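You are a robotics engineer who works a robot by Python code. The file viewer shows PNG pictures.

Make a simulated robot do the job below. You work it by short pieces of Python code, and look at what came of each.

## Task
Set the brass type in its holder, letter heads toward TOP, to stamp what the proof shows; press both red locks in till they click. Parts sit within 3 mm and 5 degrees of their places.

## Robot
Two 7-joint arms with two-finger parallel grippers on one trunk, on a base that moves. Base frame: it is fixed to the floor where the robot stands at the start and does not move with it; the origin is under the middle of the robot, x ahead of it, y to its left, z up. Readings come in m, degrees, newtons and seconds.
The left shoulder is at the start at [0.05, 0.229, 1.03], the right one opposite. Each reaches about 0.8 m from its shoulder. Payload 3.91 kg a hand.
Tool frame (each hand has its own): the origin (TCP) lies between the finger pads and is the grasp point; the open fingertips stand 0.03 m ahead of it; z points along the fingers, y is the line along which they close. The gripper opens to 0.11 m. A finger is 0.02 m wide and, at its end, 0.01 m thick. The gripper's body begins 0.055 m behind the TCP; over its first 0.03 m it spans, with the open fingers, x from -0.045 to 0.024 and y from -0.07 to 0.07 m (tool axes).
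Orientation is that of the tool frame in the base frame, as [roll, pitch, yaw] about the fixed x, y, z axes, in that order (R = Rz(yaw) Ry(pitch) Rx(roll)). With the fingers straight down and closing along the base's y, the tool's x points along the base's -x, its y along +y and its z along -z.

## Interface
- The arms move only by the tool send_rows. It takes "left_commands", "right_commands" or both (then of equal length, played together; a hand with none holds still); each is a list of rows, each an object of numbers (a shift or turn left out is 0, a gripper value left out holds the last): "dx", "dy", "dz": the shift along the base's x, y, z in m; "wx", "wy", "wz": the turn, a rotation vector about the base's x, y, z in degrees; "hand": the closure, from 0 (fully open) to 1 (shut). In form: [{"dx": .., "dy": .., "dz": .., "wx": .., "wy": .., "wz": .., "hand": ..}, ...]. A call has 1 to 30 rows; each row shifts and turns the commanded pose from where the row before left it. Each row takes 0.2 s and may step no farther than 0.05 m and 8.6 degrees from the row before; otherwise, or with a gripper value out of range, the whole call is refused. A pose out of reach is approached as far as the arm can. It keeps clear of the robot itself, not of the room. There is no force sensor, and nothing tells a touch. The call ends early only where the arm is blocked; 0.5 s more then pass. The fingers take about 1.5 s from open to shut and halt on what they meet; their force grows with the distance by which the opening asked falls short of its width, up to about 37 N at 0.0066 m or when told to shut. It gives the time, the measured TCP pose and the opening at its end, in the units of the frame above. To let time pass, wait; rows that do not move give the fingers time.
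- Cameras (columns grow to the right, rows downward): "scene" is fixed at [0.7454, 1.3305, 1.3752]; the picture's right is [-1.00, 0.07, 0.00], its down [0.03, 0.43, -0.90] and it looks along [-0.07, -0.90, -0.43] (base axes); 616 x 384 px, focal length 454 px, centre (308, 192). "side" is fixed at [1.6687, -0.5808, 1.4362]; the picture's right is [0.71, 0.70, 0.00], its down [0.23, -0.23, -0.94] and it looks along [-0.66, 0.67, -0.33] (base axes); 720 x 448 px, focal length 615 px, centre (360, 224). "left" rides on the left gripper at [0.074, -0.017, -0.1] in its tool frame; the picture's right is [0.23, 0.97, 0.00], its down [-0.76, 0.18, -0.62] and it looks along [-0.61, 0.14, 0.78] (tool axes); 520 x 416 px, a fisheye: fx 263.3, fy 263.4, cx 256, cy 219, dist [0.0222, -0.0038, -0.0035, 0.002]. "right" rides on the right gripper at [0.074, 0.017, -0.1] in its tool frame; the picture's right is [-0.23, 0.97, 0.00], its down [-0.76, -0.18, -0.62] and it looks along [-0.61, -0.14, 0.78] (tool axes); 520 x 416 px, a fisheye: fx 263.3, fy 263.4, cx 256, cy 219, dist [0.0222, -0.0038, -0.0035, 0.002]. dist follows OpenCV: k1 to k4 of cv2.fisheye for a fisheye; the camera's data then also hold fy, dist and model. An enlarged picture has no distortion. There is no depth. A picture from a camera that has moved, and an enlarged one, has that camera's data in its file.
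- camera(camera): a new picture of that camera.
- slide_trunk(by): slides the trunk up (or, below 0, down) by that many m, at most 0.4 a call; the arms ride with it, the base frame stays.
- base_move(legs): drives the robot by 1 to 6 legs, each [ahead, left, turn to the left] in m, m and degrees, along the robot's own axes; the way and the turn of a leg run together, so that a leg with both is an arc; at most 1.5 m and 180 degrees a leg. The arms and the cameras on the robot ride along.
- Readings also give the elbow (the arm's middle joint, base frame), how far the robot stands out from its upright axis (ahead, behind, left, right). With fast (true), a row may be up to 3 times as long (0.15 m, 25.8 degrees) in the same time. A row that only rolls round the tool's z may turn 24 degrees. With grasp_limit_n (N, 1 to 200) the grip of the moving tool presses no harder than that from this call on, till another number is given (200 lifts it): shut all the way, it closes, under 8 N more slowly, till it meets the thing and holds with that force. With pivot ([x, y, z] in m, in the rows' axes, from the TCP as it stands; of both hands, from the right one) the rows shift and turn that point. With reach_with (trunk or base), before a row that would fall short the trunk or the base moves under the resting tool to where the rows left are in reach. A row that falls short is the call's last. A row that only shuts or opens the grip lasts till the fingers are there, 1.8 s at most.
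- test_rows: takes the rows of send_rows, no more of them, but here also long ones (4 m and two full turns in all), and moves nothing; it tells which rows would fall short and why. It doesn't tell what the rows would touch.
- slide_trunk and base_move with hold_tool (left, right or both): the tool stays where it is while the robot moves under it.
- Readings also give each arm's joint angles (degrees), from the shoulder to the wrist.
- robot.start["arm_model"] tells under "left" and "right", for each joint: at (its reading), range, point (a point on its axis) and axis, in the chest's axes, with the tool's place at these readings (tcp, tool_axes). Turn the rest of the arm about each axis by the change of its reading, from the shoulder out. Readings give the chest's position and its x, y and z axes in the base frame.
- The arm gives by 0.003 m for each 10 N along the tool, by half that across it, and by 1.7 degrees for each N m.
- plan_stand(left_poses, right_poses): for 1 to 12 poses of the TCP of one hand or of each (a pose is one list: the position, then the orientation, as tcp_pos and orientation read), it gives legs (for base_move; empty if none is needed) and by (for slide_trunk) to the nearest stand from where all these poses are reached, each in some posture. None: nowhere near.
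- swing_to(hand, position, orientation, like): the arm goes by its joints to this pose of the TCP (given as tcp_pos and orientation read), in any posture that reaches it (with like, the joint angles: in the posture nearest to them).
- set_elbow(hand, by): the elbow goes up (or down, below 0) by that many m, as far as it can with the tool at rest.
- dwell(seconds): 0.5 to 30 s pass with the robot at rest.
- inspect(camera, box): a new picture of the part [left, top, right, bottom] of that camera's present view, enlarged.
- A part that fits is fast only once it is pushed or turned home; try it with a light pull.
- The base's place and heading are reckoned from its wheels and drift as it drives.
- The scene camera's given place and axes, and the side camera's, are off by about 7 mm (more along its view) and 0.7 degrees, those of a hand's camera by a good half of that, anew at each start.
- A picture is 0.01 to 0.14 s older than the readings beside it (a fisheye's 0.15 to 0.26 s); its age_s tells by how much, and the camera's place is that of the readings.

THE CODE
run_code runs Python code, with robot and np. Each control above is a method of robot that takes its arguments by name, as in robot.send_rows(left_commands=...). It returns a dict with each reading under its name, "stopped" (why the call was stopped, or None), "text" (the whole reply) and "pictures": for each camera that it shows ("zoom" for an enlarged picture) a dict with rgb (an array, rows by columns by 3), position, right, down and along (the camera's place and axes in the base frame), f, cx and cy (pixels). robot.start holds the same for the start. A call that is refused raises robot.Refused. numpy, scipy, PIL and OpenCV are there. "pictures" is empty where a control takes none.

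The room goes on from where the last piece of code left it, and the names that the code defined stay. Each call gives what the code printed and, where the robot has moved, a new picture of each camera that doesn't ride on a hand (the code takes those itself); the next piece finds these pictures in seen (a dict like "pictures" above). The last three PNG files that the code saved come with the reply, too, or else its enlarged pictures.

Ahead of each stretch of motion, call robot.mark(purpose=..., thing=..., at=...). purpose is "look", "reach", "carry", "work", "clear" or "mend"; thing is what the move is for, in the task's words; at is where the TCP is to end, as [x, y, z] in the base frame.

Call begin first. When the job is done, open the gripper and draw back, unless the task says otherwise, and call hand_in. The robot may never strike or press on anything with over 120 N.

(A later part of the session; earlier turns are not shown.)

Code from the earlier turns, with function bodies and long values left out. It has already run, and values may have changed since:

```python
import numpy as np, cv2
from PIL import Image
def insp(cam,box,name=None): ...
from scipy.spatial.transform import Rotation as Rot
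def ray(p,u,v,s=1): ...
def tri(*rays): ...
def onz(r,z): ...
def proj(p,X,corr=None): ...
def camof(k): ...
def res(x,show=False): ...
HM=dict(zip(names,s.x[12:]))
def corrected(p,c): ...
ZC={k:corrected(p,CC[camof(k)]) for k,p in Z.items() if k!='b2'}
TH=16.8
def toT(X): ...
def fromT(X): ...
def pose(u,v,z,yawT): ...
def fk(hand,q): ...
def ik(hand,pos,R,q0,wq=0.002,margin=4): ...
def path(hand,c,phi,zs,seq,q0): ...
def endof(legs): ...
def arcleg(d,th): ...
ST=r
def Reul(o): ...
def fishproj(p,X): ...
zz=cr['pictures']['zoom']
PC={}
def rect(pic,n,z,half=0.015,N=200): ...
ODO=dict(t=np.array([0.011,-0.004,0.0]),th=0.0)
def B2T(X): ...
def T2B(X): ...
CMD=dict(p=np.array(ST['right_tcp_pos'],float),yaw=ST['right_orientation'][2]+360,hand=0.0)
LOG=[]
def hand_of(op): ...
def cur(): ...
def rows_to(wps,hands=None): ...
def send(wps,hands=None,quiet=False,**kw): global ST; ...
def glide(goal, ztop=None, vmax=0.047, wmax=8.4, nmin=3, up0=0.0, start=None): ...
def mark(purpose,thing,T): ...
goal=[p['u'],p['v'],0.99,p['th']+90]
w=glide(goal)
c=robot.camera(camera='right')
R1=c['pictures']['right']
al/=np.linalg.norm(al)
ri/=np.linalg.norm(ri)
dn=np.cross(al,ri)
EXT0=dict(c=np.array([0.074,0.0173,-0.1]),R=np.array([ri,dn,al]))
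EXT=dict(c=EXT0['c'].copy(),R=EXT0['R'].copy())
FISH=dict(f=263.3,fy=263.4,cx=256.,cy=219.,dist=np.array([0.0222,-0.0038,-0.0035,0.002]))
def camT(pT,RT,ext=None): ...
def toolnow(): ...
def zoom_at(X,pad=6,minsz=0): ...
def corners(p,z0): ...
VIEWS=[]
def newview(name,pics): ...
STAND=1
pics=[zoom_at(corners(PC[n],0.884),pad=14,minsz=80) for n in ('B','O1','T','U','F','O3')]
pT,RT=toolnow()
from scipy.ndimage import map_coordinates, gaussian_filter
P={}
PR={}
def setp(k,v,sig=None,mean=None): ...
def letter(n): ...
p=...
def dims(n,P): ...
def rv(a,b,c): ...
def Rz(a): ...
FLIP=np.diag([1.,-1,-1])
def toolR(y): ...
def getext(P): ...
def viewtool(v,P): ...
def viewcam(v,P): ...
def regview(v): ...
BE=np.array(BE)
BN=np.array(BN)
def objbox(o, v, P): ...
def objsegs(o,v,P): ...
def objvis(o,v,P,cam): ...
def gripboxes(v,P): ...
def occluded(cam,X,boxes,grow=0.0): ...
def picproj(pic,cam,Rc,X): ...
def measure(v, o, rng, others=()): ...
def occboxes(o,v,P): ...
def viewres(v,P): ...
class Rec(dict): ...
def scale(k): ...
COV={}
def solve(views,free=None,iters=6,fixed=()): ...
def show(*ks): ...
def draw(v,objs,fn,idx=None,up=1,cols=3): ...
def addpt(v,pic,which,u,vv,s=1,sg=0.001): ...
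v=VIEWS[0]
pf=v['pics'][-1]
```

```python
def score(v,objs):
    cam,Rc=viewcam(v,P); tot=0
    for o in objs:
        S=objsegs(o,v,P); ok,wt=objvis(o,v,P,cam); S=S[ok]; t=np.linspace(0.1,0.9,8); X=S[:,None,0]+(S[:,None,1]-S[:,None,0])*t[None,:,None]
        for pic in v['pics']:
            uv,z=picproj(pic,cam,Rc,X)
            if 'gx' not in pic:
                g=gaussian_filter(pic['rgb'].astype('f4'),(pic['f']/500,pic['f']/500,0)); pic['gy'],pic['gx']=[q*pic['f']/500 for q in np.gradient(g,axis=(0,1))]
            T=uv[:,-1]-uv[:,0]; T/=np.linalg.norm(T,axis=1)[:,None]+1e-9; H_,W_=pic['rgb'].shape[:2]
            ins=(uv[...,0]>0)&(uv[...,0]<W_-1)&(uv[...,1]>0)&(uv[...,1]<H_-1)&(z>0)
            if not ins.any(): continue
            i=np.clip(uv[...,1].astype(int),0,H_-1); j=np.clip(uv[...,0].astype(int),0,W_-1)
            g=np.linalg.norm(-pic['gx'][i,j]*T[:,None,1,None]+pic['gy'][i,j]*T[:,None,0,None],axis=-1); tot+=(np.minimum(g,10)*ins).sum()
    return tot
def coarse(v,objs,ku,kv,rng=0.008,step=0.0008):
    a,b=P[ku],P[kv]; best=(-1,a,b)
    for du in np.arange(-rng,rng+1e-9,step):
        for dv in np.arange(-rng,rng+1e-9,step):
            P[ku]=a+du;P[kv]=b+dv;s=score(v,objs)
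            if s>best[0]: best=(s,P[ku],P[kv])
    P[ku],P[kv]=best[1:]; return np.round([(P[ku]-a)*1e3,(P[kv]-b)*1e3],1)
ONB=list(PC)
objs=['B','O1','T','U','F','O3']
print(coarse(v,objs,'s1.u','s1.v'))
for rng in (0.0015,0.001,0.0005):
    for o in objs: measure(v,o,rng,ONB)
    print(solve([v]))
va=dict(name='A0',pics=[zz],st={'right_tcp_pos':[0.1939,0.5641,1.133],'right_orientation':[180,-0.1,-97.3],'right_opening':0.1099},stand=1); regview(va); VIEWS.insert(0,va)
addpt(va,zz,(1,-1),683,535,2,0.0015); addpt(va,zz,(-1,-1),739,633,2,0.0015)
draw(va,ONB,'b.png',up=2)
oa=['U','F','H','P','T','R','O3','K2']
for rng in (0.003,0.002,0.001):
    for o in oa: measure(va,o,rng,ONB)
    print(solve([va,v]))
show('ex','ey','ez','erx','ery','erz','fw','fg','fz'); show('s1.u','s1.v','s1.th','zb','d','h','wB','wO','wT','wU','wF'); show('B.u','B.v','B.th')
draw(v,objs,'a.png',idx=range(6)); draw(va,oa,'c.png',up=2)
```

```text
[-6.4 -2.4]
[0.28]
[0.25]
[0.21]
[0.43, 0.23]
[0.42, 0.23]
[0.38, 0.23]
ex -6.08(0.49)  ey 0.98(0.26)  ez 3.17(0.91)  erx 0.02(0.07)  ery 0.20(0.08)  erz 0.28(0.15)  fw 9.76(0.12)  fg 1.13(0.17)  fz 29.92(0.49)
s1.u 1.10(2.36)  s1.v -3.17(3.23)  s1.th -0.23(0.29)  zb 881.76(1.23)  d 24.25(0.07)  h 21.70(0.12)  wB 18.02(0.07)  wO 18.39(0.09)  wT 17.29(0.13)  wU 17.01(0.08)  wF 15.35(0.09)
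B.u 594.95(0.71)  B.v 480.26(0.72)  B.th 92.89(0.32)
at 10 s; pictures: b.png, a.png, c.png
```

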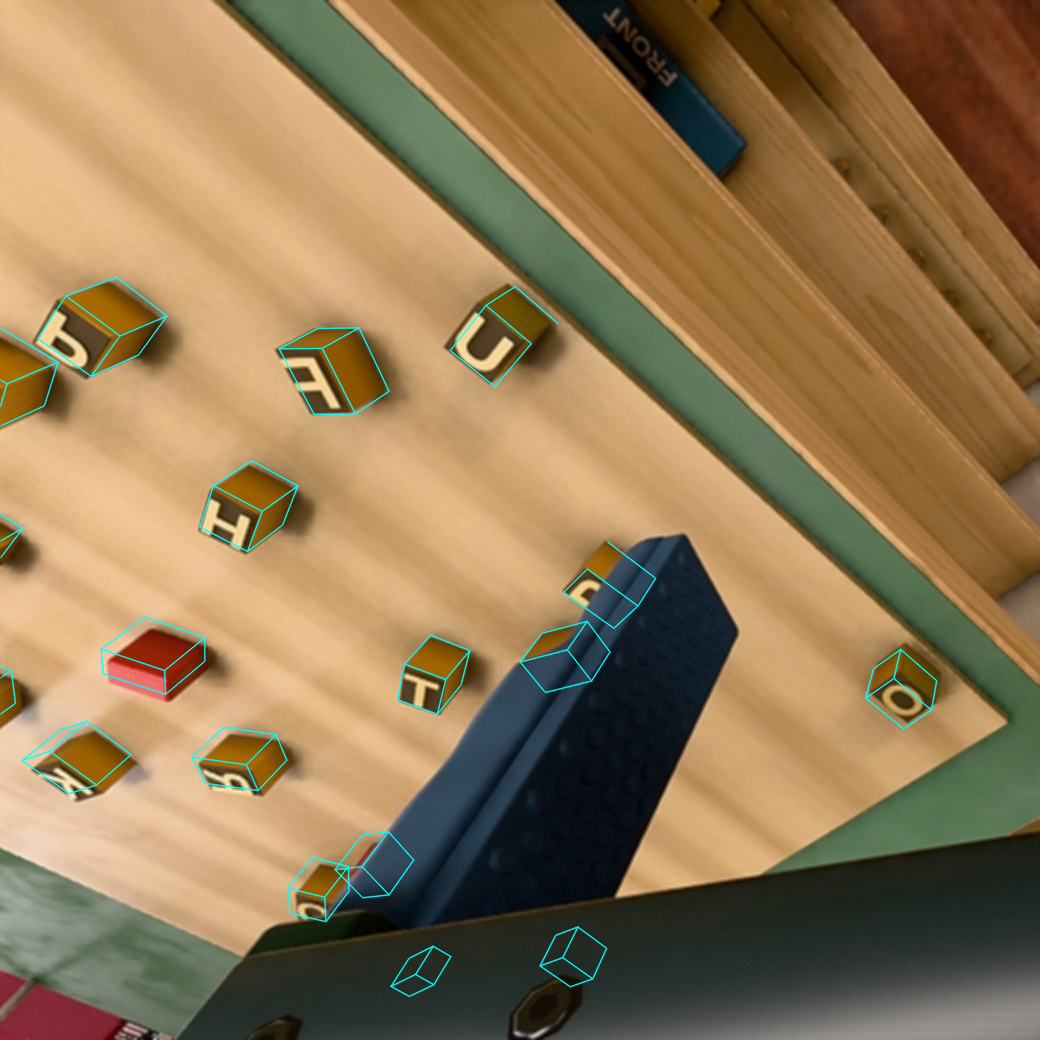

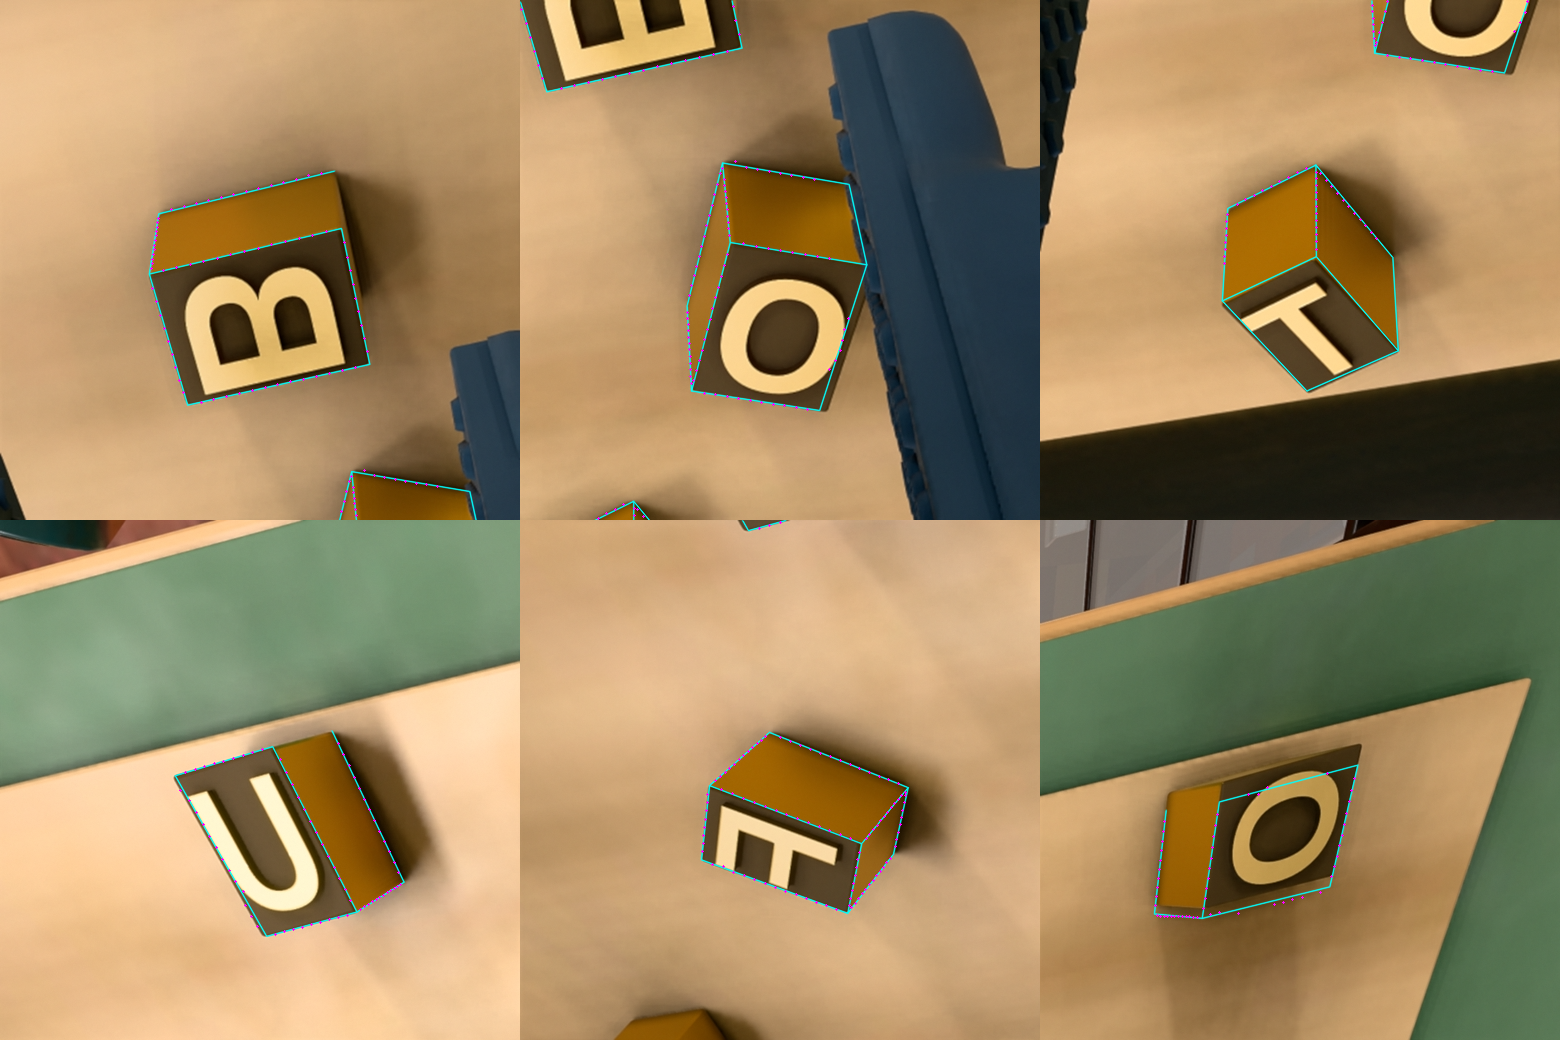

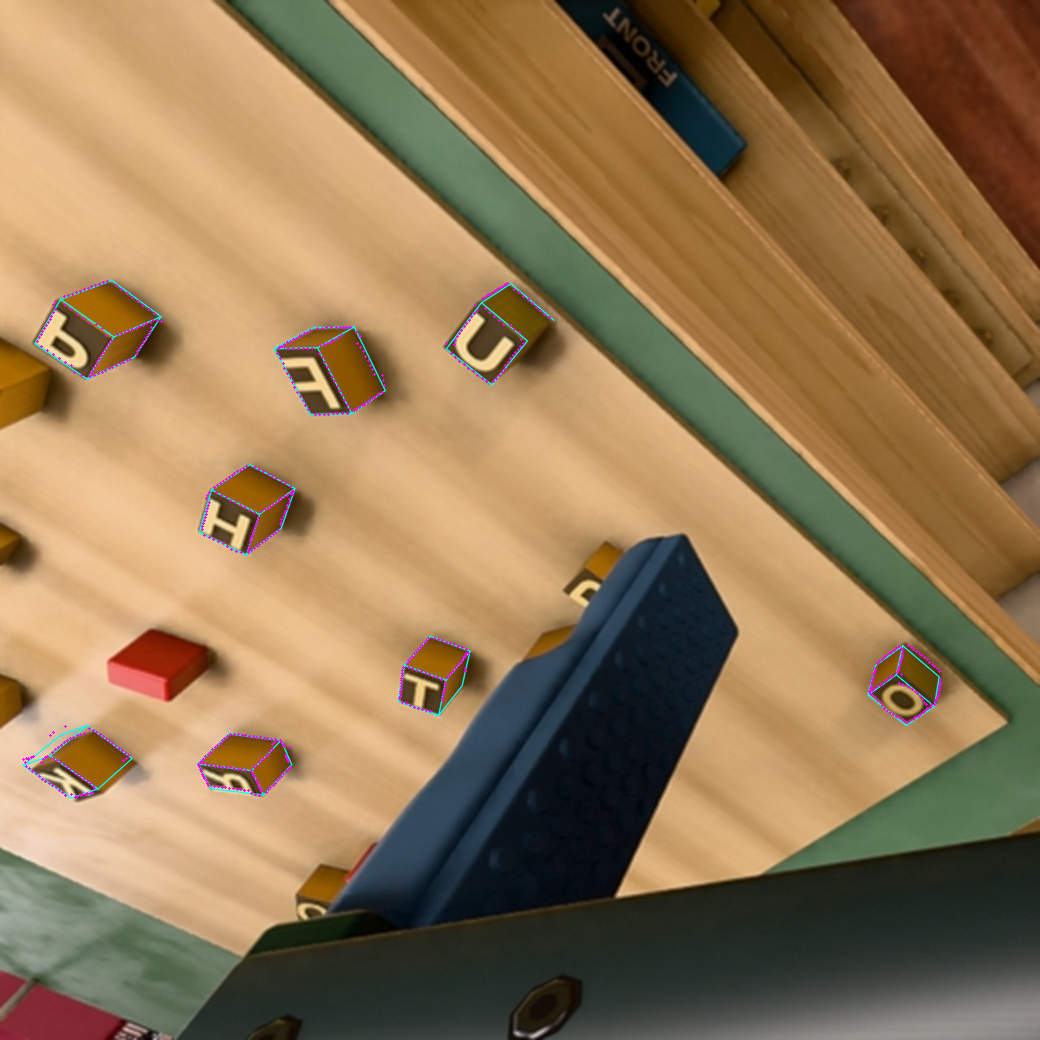

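```python
def lockon(v,o,others,rng=0.004,fine=(0.001,0.0005)):
    # align this object alone in this view, measure its edges, then restore the parameters
    n=o.split('@')[0]; pre=o if '@' in o else n
    ks=[k for k in P if k.startswith(pre+'.')]; keep={k:P[k] for k in ks+['w'+letter(n)]}; keeppr={k:PR[k] for k in ks}
    if rng>0:
        coarse(v,[o],pre+'.u',pre+'.v',rng,max(0.0005,rng/6))
    m=v['meas']; pts=v['pts']; v['meas']={}; v['pts']=[]
    for k in ks: PR[k]=(P[k],PR[k][1])
    for g in fine:
        measure(v,o,g,others)
        if len(v['meas'][o])>5: solve([v],free=lambda k:k in keep,iters=3)
    measure(v,o,fine[-1]*0.8,others); m[o]=v['meas'][o]; v['meas']=m; v['pts']=pts; P.update(keep); PR.update(keeppr)
va['meas'].pop('K2'); oa.remove('K2'); v['meas'].pop('O3'); solve([va,v])
P['wO']=0.0192;P['wU']=0.0176
for it in range(2):
    for o in objs: lockon(v,o,ONB)
    for o in oa: lockon(va,o,ONB,fine=(0.0015,0.001))
    print(solve([va,v],iters=15))
show('ex','ey','ez','erx','ery','erz','fw','fg','fz'); show('s1.u','s1.v','s1.th','zb','d','h','wB','wO','wT','wU','wF'); show('B.u','B.v','B.th')
show(*[n+'.'+a for n in ('A0','B0') for a in ('x','y','z','rx','ry','rz')])
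print({n:np.round([(P[n+'.u']-PC[n]['u'])*1e3,(P[n+'.v']-PC[n]['v'])*1e3],1) for n in set(objs+oa)})
draw(v,objs,'a.png',idx=range(6))
```

```text
[0.23, 0.22]
[0.24, 0.23]
ex -6.61(0.46)  ey 1.14(0.25)  ez 3.61(0.87)  erx 0.15(0.07)  ery 0.32(0.07)  erz 0.23(0.15)  fw 9.75(0.12)  fg 1.03(0.16)  fz 29.91(0.49)
s1.u -1.76(2.63)  s1.v 1.60(3.62)  s1.th -0.64(0.33)  zb 882.10(1.22)  d 24.13(0.07)  h 21.82(0.12)  wB 17.91(0.07)  wO 19.53(0.07)  wT 17.27(0.11)  wU 17.20(0.08)  wF 15.28(0.09)
B.u 595.48(0.73)  B.v 480.37(0.72)  B.th 92.60(0.36)
A0.x 0.34(0.52)  A0.y -0.01(0.52)  A0.z -0.24(0.50)  A0.rx 0.07(0.06)  A0.ry 0.00(0.05)  A0.rz -0.26(0.05)  B0.x -0.35(0.52)  B0.y 0.01(0.52)  B0.z 0.28(0.49)  B0.rx -0.04(0.05)  B0.ry 0.07(0.05)  B0.rz 0.26(0.05)
{'B': array([-0.6,  0.2]), 'R': array([1.6, 0.4]), 'O1': array([0.1, 0.5]), 'H': array([ 0.8, -0.4]), 'P': array([ 0.1, -0.9]), 'O3': array([-1. ,  1.1]), 'T': array([0.6, 0. ]), 'F': array([-0.3, -0.5]), 'U': array([-1.2, -0.4])}
at 10 s; pictures: a.png
```

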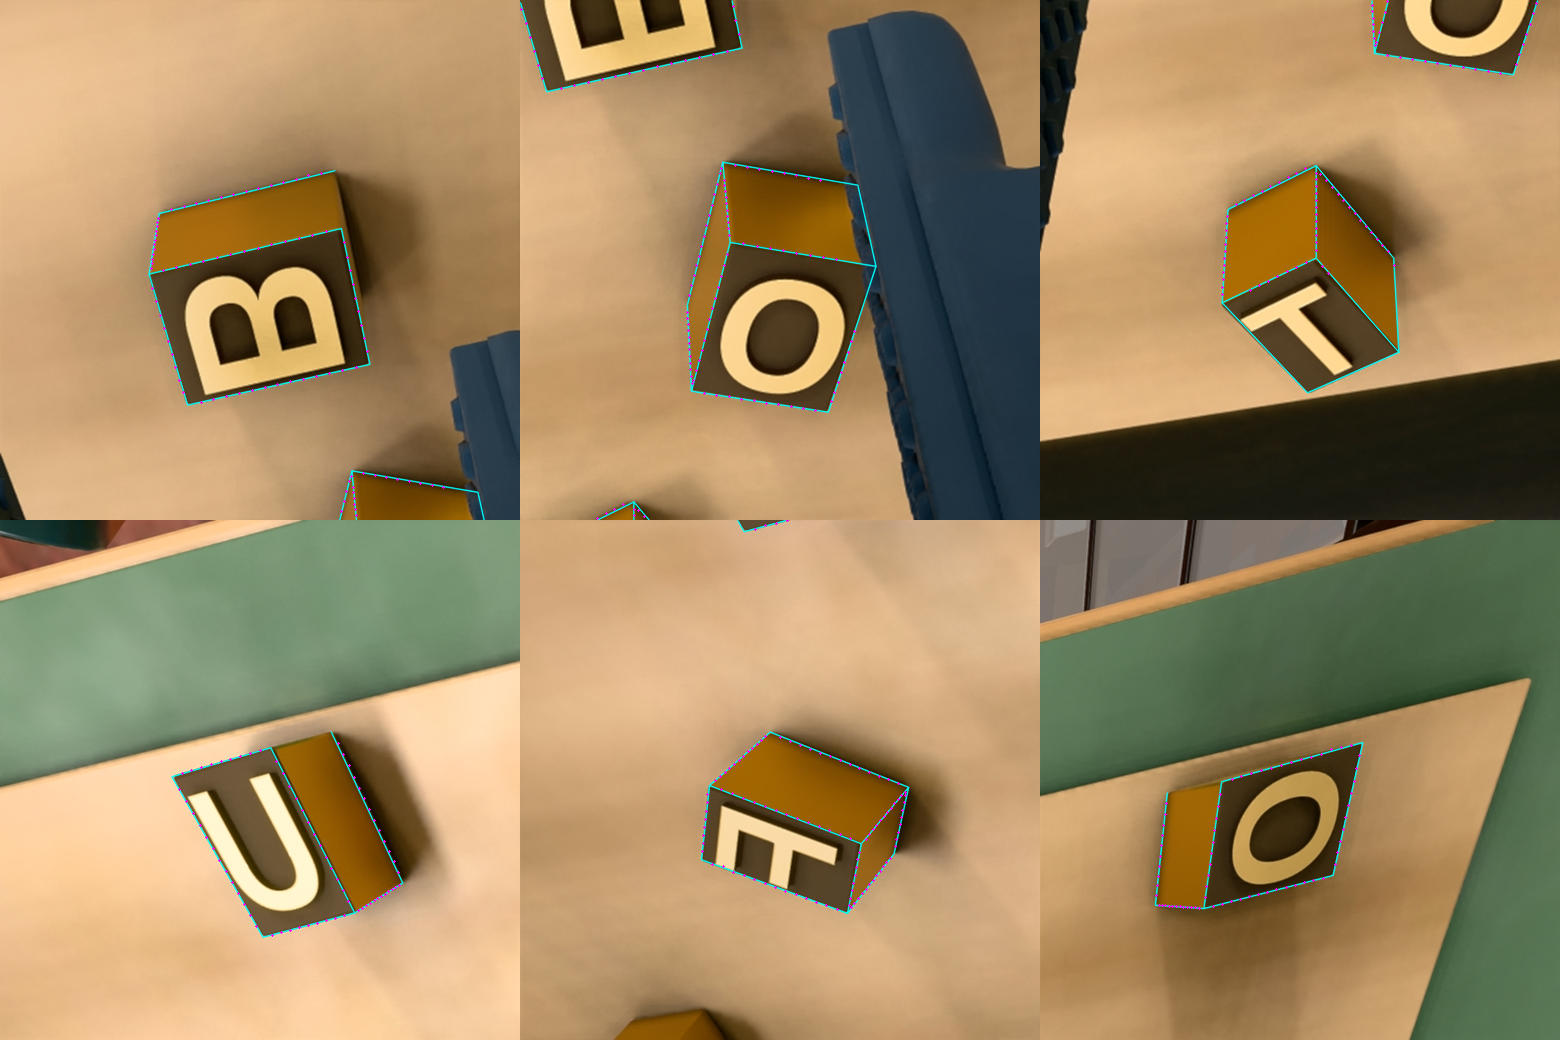

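```python
def loosen(v):
    for a,s in (('rx',0.12),('ry',0.12),('rz',0.3)): PR[v['name']+'.'+a]=(0,s)
    for a in 'xyz': PR[v['name']+'.'+a]=(0,0.0007)
for q in VIEWS: loosen(q)
print(solve(VIEWS,iters=15)); show('ex','ey','ez','erx','ery','erz','fw','fg','fz'); show('s1.u','s1.v','s1.th','zb','d','h','wB','wO','wT','wU','wF')
def syncodo():
    s='s%d.'%STAND; ODO['t']=np.array([P[s+'u'],P[s+'v'],0]); ODO['th']=P[s+'th']
def truepose(v):
    p,R=viewtool(v,P); y=np.degrees(np.arctan2(R[1,0],R[0,0])); c=cur()[3]; return np.r_[p,c+(y-c+180)%360-180]
def near(y,ref): return ref+(y-ref+180)%360-180
def grasp_pose(n,side,yawref):
    # side +1: placed with yaw +90 (camera toward +v), -1: with yaw -90.  the fingers stand clear of the piece's -v face
    D=dims(n,P); off=0.01-D[1]/2+0.0012; th=P[n+'.th']
    tip={'sp':0.0125,'lock':0.0135}.get(letter(n),0.013)
    c=np.array([P[n+'.u'],P[n+'.v'],P['zb']+tip+0.03])+Rz(th)@[0,off,0]
    return np.r_[c,near(th+90*side,yawref)]
syncodo(); print(cur(),truepose(v))
g=grasp_pose('B',1,cur()[3]); goal=g+[0,0,0.024,0]+(cur()-truepose(v)); print(g)
mark('reach','brass type B',g)
send(glide(goal))
def look(name,objs,extra=(),fingers=False):
    pics=[]
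    pT,RT=toolnow(); cam=dict(FISH,**camT(pT,RT,getext(P))); EXT.update(getext(P))
    v=dict(name=name,st=ST,cmd=dict(p=CMD['p'].copy(),yaw=CMD['yaw']),stand=STAND,pics=pics)
    tmp=dict(name='tmp',stand=STAND,p=CMD['p'],R=toolR(CMD['yaw']))
    for a in ('x','y','z','rx','ry','rz'): P['tmp.'+a]=0.
    for o in objs: pics.append(zoom_at(objsegs(o,tmp,P).reshape(-1,3),pad=14,minsz=80))
    for X in extra: pics.append(zoom_at(np.array(X),pad=8,minsz=80))
    if fingers: pics.append(zoom_at(np.array([[a*0.012,b*0.03,c] for a in(-1,1) for b in(-1,1) for c in (0.015,0.03)])@RT.T+pT))
    regview(v); loosen(v); VIEWS.append(v); return v
objs=['B','O1','U','F','O3']
v=look('B1',objs,fingers=True)
for o in objs: lockon(v,o,ONB)
print(solve(VIEWS,iters=15)); show('ex','ey','ez','erx','ery','erz','fw','fg','fz'); show('s1.u','s1.v','s1.th','zb','d','h','wB','wO','wT','wU','wF')
syncodo(); print(cur(),truepose(v),grasp_pose('B',1,cur()[3]))
draw(v,objs,'a.png')
```

```text
[0.21, 0.22]
ex -6.70(0.49)  ey 1.04(0.31)  ez 3.63(0.89)  erx 0.14(0.10)  ery 0.36(0.10)  erz 0.17(0.17)  fw 9.76(0.12)  fg 1.01(0.17)  fz 29.92(0.49)
s1.u -2.42(2.85)  s1.v 2.76(3.80)  s1.th -0.74(0.35)  zb 882.20(1.30)  d 24.11(0.08)  h 21.82(0.13)  wB 17.89(0.08)  wO 19.51(0.07)  wT 17.28(0.11)  wU 17.18(0.08)  wF 15.26(0.09)
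[  0.5889   0.4793   0.99   182.161 ] [  0.5893   0.48     0.9899 182.4735]
[  0.5932   0.4803   0.9252 182.6688]
t 11.1 cmd [  0.5928   0.4796   0.9493 182.3563] err mm [-0.6 -0.2 -0.3] ori [179.8, 0.0] -0.1 open 0.0403 elbow [0.7022 0.2062 1.2093] q [81.5, 35.2, -97.4, 84.5, -96.0, 77.0, -66.6] chest z 1.2487  {"right joints allow a turn about the tool's z of": [240.0, -100.0]}
[0.2, 0.24, 0.24]
ex -6.99(0.47)  ey 1.16(0.27)  ez 3.78(0.87)  erx 0.19(0.08)  ery 0.44(0.08)  erz 0.22(0.16)  fw 9.73(0.12)  fg 0.98(0.16)  fz 29.95(0.49)
s1.u -0.80(2.72)  s1.v 3.47(3.75)  s1.th -0.80(0.34)  zb 884.25(1.14)  d 23.93(0.07)  h 21.55(0.09)  wB 17.77(0.06)  wO 19.41(0.06)  wT 17.20(0.10)  wU 17.33(0.07)  wF 15.19(0.07)
[  0.5949   0.4797   0.9493 182.302 ] [  0.5953   0.4805   0.9488 181.9512] [  0.5934   0.48     0.9273 182.7795]
at 11 s; pictures: scene, side, a.png
```

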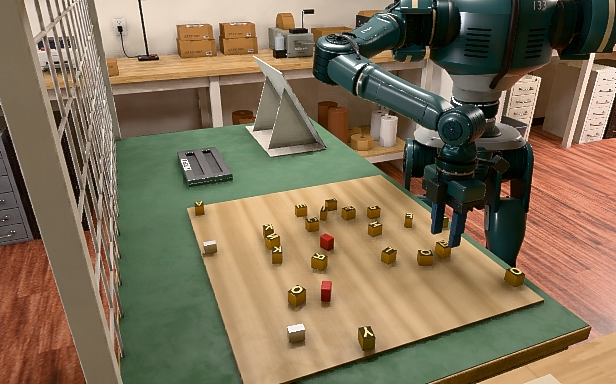

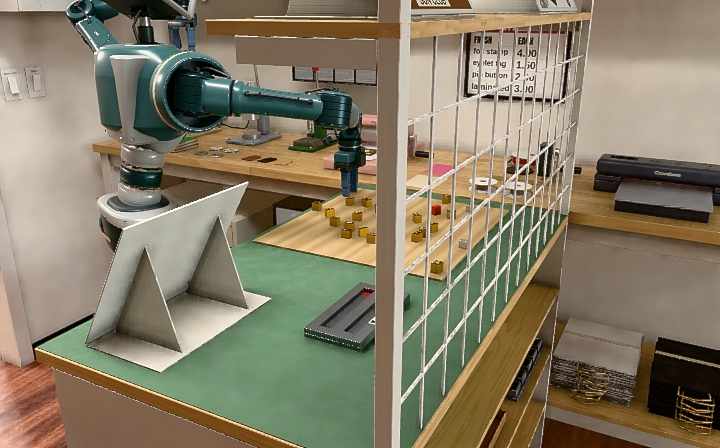

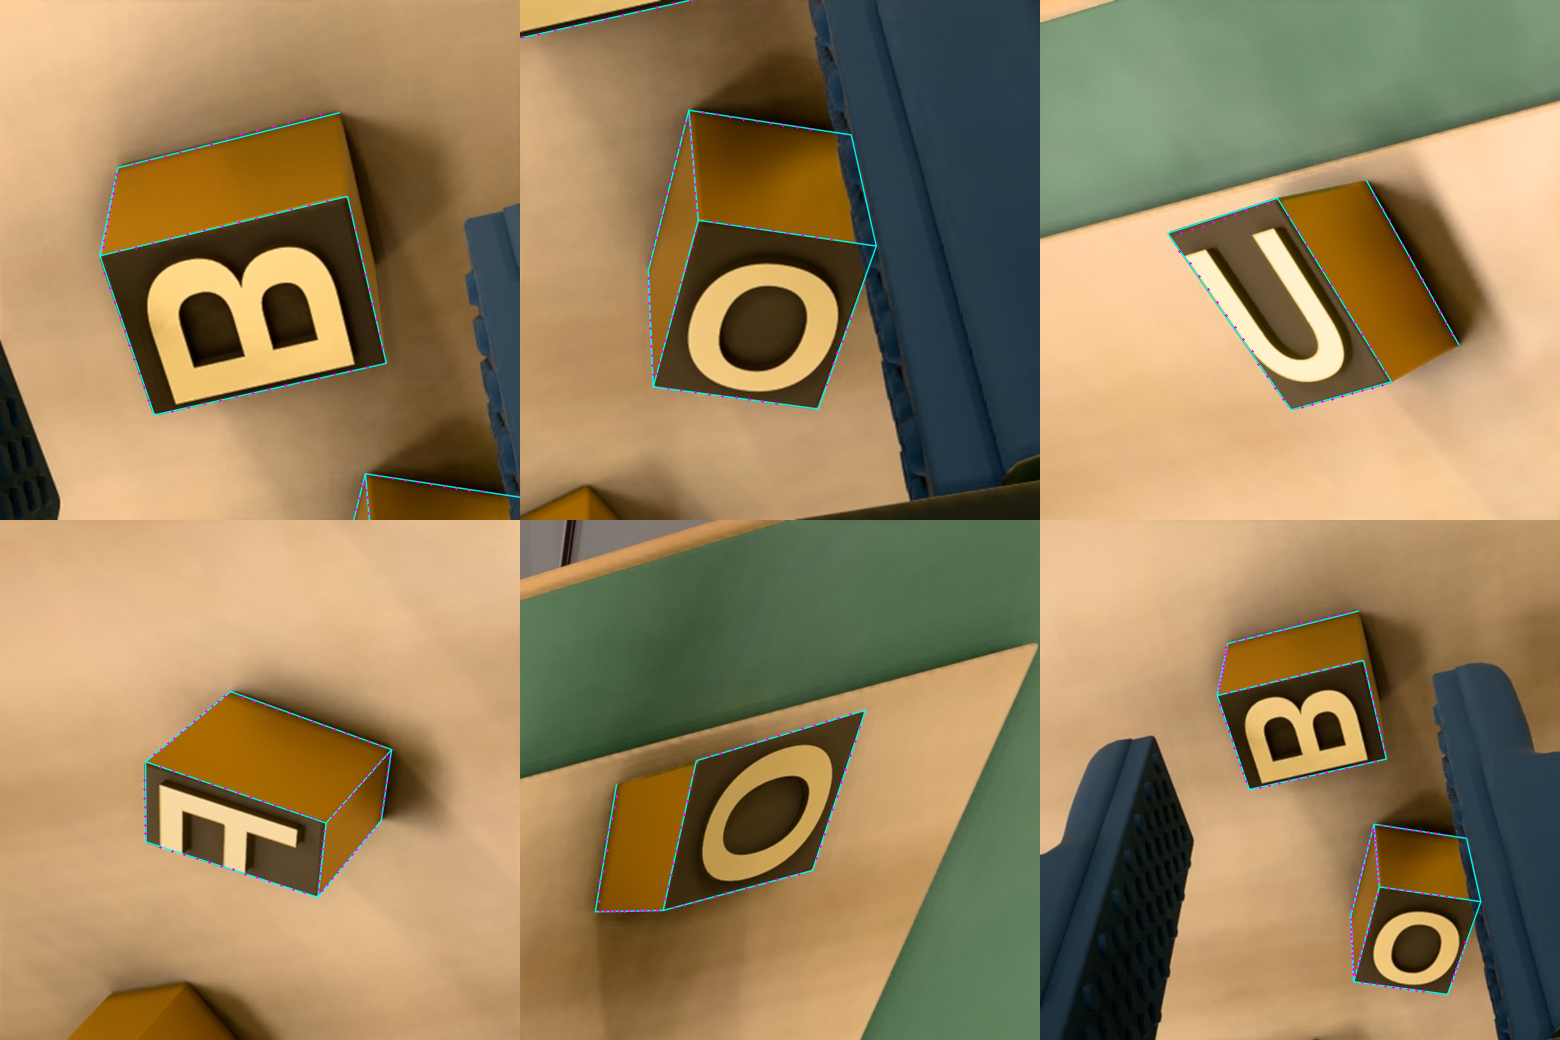

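```python
hc=toT([HM['hx'],HM['hy'],HM['hz']])
setp('holder.u',hc[0],0.005); setp('holder.v',hc[1],0.005); setp('holder.z',hc[2],0.003); setp('holder.th',HM['hth']-TH,1.0)
for k in ('W','Lh','sw','si'): setp('H'+k,HM[k],0.0005)
setp('Hl1',0.086,0.001); setp('Hl2',0.0885,0.001); setp('Hdep',0.01,0.0004); setp('Htot',0.018,0.0007)
def hframe(P): return np.array([P['holder.u'],P['holder.v'],P['holder.z']]),Rz(P['holder.th'])
def holder_local(P):
    W,L,sw,si,dep,tot=[P['H'+k] for k in('W','Lh','sw','si','dep','tot')]; S=[]
    def loop(a0,a1,b0,b1,z): S.extend([[[a0,b0,z],[a0,b1,z]],[[a1,b0,z],[a1,b1,z]],[[a0,b0,z],[a1,b0,z]],[[a0,b1,z],[a1,b1,z]]])
    loop(-W,W,-L,L,0); loop(si,sw,-P['Hl1'],P['Hl1'],0); loop(-sw,-si,-P['Hl2'],P['Hl2'],0)
    loop(si,sw,-P['Hl1'],P['Hl1'],-dep); loop(-sw,-si,-P['Hl2'],P['Hl2'],-dep)
    return np.array(S)
HELD=np.array([[0,1,0],[1,0,0],[0,0,-1.]])
def objbox(o,v,P):
    n,_,w=o.partition('@'); D=dims(n,P)
    if w=='': return np.array([P[n+'.u'],P[n+'.v'],P['zb']+D[2]/2]),Rz(P[n+'.th']),D
    if w[0]=='s':   # set in the holder: place in the holder's frame
        c,Q=hframe(P); return c+Q@[P[o+'.u'],P[o+'.v'],D[2]/2-P['Hdep']+P[o+'.z']],Q@Rz(P[o+'.th']),D
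    p,R=viewtool(v,P)  # held: place in the tool frame
    return p+R@[P[o+'.u'],P[o+'.v'],P[o+'.z']],R@rv(P[o+'.rx'],P[o+'.ry'],P[o+'.rz'])@HELD,D
def objsegs(o,v,P):
    if o=='holder':
        c,Q=hframe(P); return holder_local(P)@Q.T+c
    c,R,D=objbox(o,v,P); return (BE*D)@R.T+c
_objvis=objvis; _occ=occboxes
def objvis(o,v,P,cam):
    if o=='holder': return np.ones(20,bool),np.r_[np.ones(12),np.full(8,0.3)]
    return _objvis(o,v,P,cam)
def occboxes(o,v,P):
    if o!='holder': return _occ(o,v,P)
    c,Q=hframe(P); W,L,sw,si,dep,tot=[P['H'+k] for k in('W','Lh','sw','si','dep','tot')]; out=[]
    def bx(a0,a1,b0,b1): out.append((c+Q@[(a0+a1)/2,(b0+b1)/2,-dep/2],Q,np.array([a1-a0,b1-b0,dep])))
    bx(-W,-sw,-L,L);bx(-si,si,-L,L);bx(sw,W,-L,L)
    for a0,a1,l in((si,sw,P['Hl1']),(-sw,-si,P['Hl2'])): bx(a0,a1,-L,-l);bx(a0,a1,l,L)
    return out
def newheld(n,side,tag='h'):
    o=n+'@'+tag; D=dims(n,P); off=0.01-D[1]/2+0.0012; tip={'sp':0.0125,'lock':0.0135}.get(letter(n),0.013)
    setp(o+'.u',-side*off,0.0015); setp(o+'.v',0,0.0004); setp(o+'.z',0.03+tip-D[2]/2,0.0012)
    setp(o+'.rx',0,0.3); setp(o+'.ry',0,1.0); setp(o+'.rz',0,0.4); return o
g=grasp_pose('B',1,cur()[3]); goal=g+(cur()-truepose(v))
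mark('reach','brass type B',g)
w=glide(goal); send(w+[w[-1]],[None]*len(w)+[1.0],grasp_limit_n=20)
ONB.remove('B'); oh=newheld('B',1)
v=look('B2',[oh,'O1','U','O3'],fingers=True)
for o in ['O1','U','O3',oh]: lockon(v,o,ONB+[oh],rng=0.002)
print(solve(VIEWS,iters=15)); show('ex','ey','ez','erx','ery','erz','fw','fg','fz'); show('s1.u','s1.v','s1.th','zb','d','h','wB'); show(*[oh+'.'+a for a in('u','v','z','rx','ry','rz')])
syncodo(); print(cur(),truepose(v),objbox(oh,v,P)[0],objbox('B',v,P)[0])
draw(v,[oh],'a.png',idx=[0,4],up=2)
```

```text
t 13.2 cmd [  0.593    0.4791   0.9278 183.1302] err mm [-1.6  0.6 -0.8] ori [179.8, 0.0] -0.13 open 0.0232 elbow [0.6982 0.212  1.2008] q [80.2, 34.2, -99.6, 83.2, -96.5, 74.0, -67.3] chest z 1.2488  {"right joints allow a turn about the tool's z of": [240.0, -100.0]}
[0.2, 0.22, 0.24, 0.14]
ex -7.06(0.40)  ey 1.09(0.25)  ez 4.11(0.70)  erx 0.17(0.07)  ery 0.42(0.08)  erz 0.23(0.15)  fw 9.71(0.11)  fg 0.94(0.15)  fz 30.05(0.47)
s1.u -0.89(2.65)  s1.v 3.72(3.70)  s1.th -0.86(0.33)  zb 884.41(0.87)  d 23.91(0.06)  h 21.51(0.08)  wB 17.75(0.05)
B@h.u -2.30(0.38)  B@h.v -0.10(0.17)  B@h.z 31.61(0.72)  B@h.rx 0.00(0.28)  B@h.ry -0.18(0.20)  B@h.rz -0.00(0.24)
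[  0.5934   0.4788   0.9278 183.0707] [  0.5936   0.4791   0.9267 182.7354] [0.5959 0.4793 0.8951] [0.5958 0.48   0.8952]
at 13 s; pictures: scene, side
```

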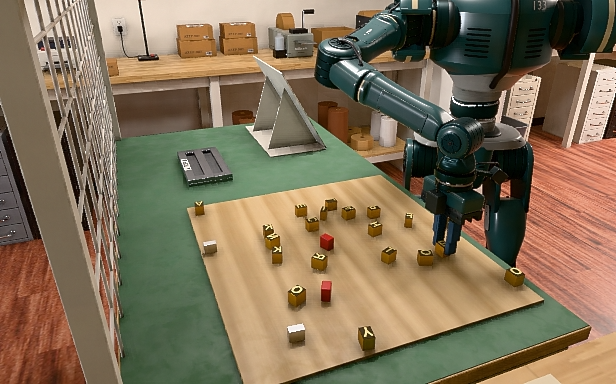

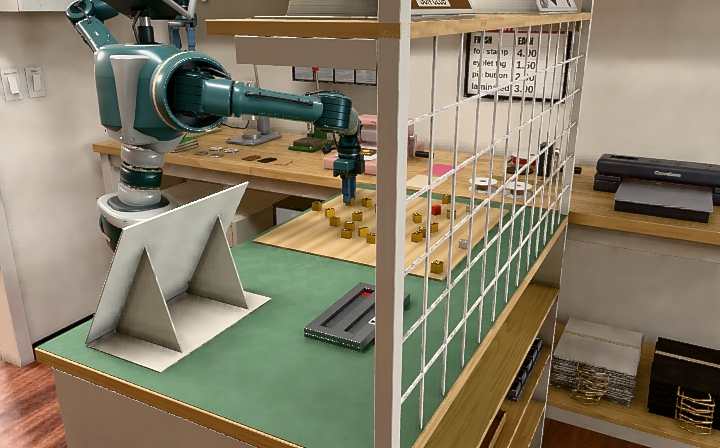

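```python
def predict(wps,q=None,pr=3):
    q=np.array(ST['right_joint angles'] if q is None else q,float); C=np.array(ST['chest position']); A=np.array(ST['chest axes']).T
    for i,w in enumerate(wps):
        q,e=ik('right',A.T@(T2B(w[:3])-C),A.T@toolR(w[3]+TH-ODO['th']),q)
        if i%pr==0 or i==len(wps)-1: print(np.round(w,3),np.round(q),'%.1f'%e,B2T(A@fk('right',q)[2][3]+C))
    return q
w=glide([0.968,-0.19,0.96,90],ztop=0.99,up0=0.012); predict(w)
print(robot.test_rows(right_commands=rows_to(w)[0])['text'])
draw(v,[oh],'a.png',idx=[0,4],up=1)
```

```text
[  0.593   0.479   0.941 183.055] [ 82.  35. -99.  84. -96.  76. -68.] 0.0 [0.7006 0.2082 1.2074]
[  0.643   0.39    0.99  170.726] [ 87.  55. -98. 103. -94.  80. -57.] 0.0 [0.7452 0.1125 1.2344]
[  0.709   0.272   0.99  154.347] [ 86.  79. -99. 115. -96.  79. -53.] 0.0 [ 0.749  -0.0194  1.2407]
[  0.775   0.155   0.99  137.968] [  86.  101. -100.  116.  -95.   77.  -58.] 0.0 [ 0.7052 -0.1297  1.2485]
[  0.841   0.037   0.99  121.588] [  86.  116. -100.  105.  -92.   76.  -67.] 0.0 [ 0.6562 -0.1885  1.2539]
[  0.907  -0.081   0.99  105.209] [  87.  119. -102.   83.  -87.   76.  -77.] 0.0 [ 0.641  -0.2019  1.251 ]
[ 0.965 -0.184  0.971 90.847] [  95.  111. -113.   48.  -79.   75.  -90.] 0.0 [ 0.673  -0.171   1.2333]
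[ 0.968 -0.19   0.96  90.   ] [  98.  109. -118.   44.  -77.   74.  -91.] 0.0 [ 0.6788 -0.164   1.2281]
every row is in reach
at 13 s; pictures: scene, side, a.png
```

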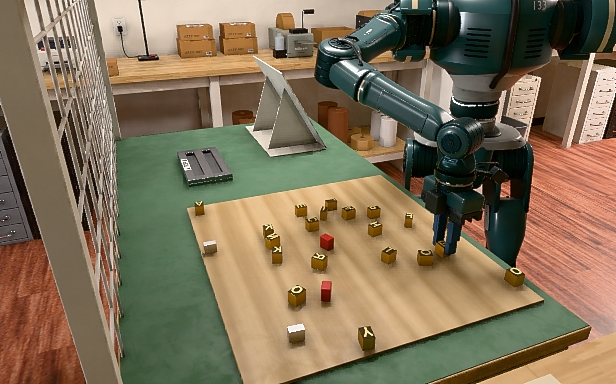

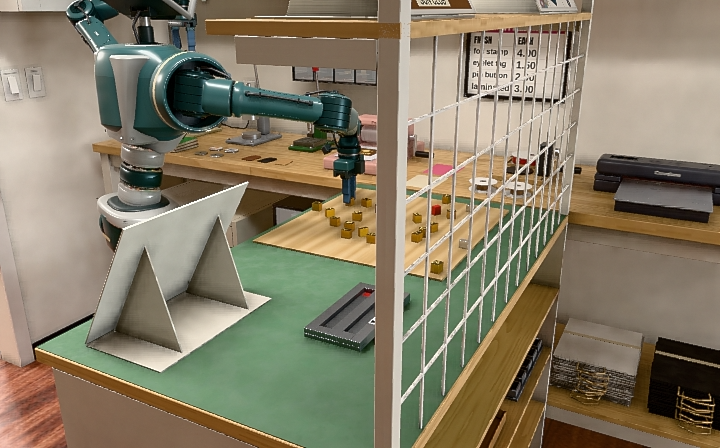

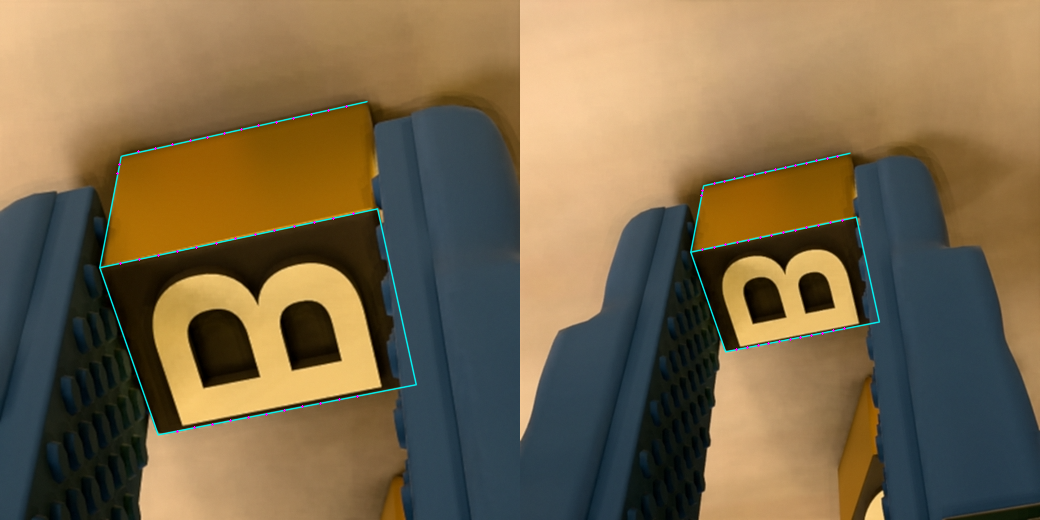

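```python
mark('carry','brass type B',[0.968,-0.19,0.93])
w=glide([0.79,0.14,0.99,136],ztop=0.99,up0=0.012); r=send(w)
if B2T(r['right_elbow'])[2]>1.215:
    r=send(glide([0.955,-0.155,0.985,95]))
    c=robot.camera(camera='right'); Image.fromarray(c['pictures']['right']['rgb']).resize((1040,832)).save('a.png')
```

```text
t 16.1 cmd [  0.79   0.14   0.99 136.  ] err mm [-1.4 -0.9 -2.2] ori [179.9, -0.1] 0.04 open 0.0232 elbow [ 0.702  -0.1389  1.2494] q [84.4, 103.4, -98.9, 114.0, -94.7, 76.3, -59.9] chest z 1.2479  {"right joints allow a turn about the tool's z of": [230.0, -110.0]}
t 18.6 cmd [ 0.955 -0.155  0.985 95.   ] err mm [ 1.2 -1.  -1.6] ori [-179.8, -0.1] 0.14 open 0.0232 elbow [ 0.6656 -0.1808  1.247 ] q [89.7, 113.7, -106.2, 58.7, -81.0, 76.1, -86.1] chest z 1.2481  {"right joints allow a turn about the tool's z of": [260.0, -80.0]}
at 19 s; pictures: scene, side, a.png
```

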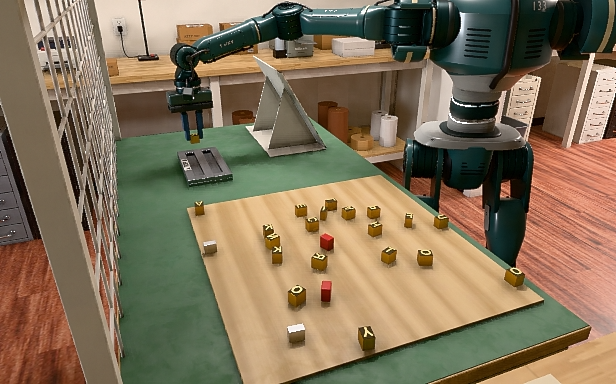

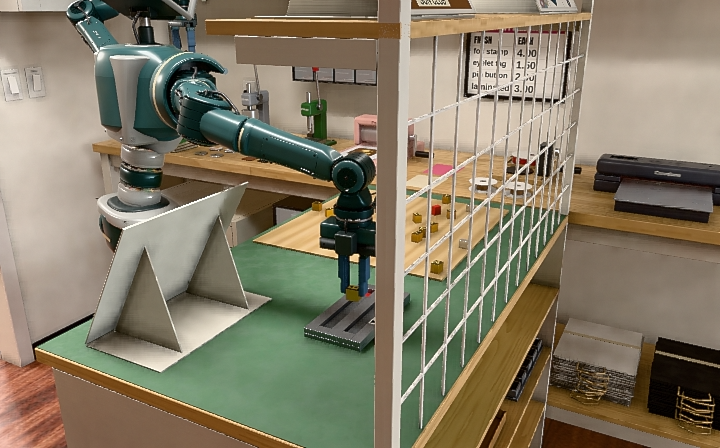

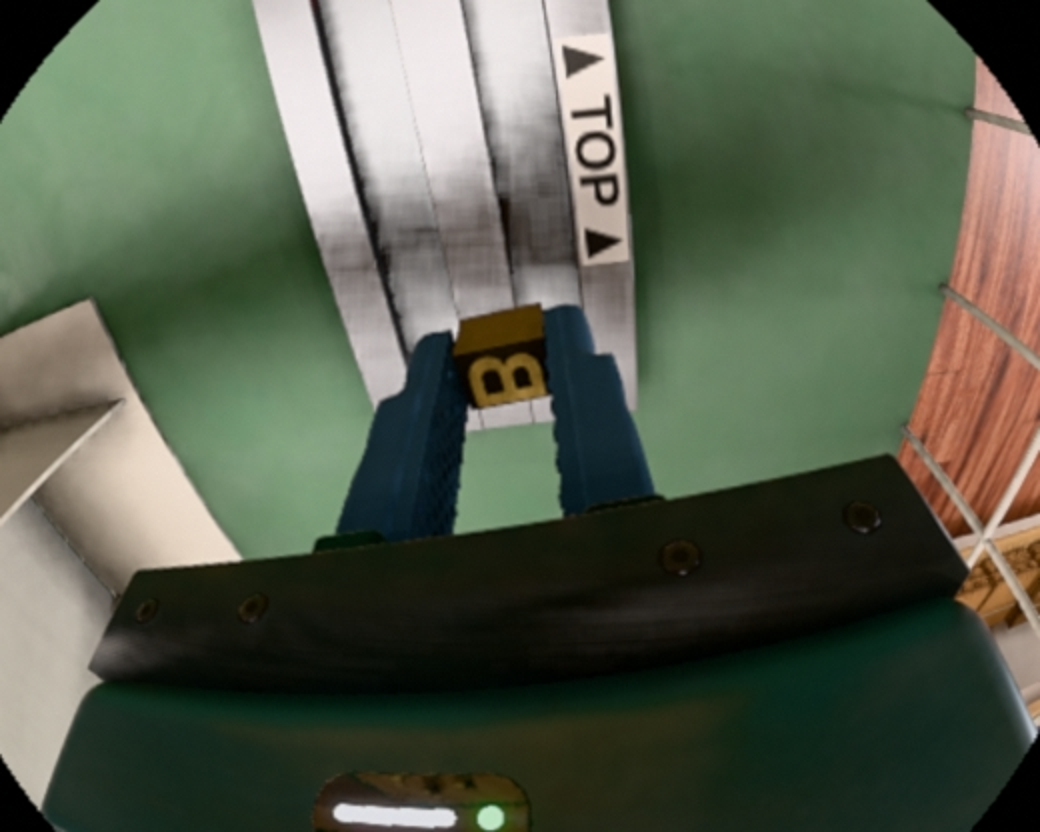

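```python
c,Q=hframe(P); Lb=np.array([Q.T@(toT(onz(ray(ZC['h1'],u,v_,2),HM['hz']))-c) for u,v_ in [(177,408),(306,392),(400,610),(264,630)]]); print(Lb)
setp('Ha0',Lb[1:3,0].mean(),0.001); setp('Ha1',Lb[[0,3],0].mean(),0.001); setp('Hb0',Lb[:2,1].mean(),0.002); setp('Hb1',Lb[2:,1].mean(),0.002)
def holder_local(P):
    W,L,sw,si,dep,tot=[P['H'+k] for k in('W','Lh','sw','si','dep','tot')]; S=[]
    def loop(a0,a1,b0,b1,z): S.extend([[[a0,b0,z],[a0,b1,z]],[[a1,b0,z],[a1,b1,z]],[[a0,b0,z],[a1,b0,z]],[[a0,b1,z],[a1,b1,z]]])
    loop(-W,W,-L,L,0); loop(si,sw,-P['Hl1'],P['Hl1'],0); loop(-sw,-si,-P['Hl2'],P['Hl2'],0); loop(P['Ha0'],P['Ha1'],P['Hb0'],P['Hb1'],0.0002)
    return np.array(S)
def objvis(o,v,P,cam):
    if o=='holder': return np.ones(16,bool),np.ones(16)
    return _objvis(o,v,P,cam)
def hbox(a0,a1,b0,b1):
    c,Q=hframe(P); return np.array([[a,b,0] for a in(a0,a1) for b in(b0,b1)])@Q.T+c
v=look('B3',[oh],extra=[hbox(-0.06,0.06,-0.11,-0.05),hbox(0.0,0.06,-0.05,0.01),hbox(-0.06,0.0,-0.05,0.01),hbox(-0.06,0.06,-0.0,0.04)])
print([p['f'] for p in v['pics']])
draw(v,['holder',oh],'a.png')
Image.fromarray(np.hstack([v['pics'][1]['rgb'],v['pics'][2]['rgb'],v['pics'][4]['rgb']])).save('b.png')
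```

```text
[[ 0.0548 -0.0421  0.    ]
 [ 0.0377 -0.0413  0.    ]
 [ 0.0376  0.0392  0.    ]
 [ 0.0548  0.0392  0.    ]]
[1585.3, 758.3, 1025.9, 990.7, 507.8]
at 19 s; pictures: a.png, b.png
```

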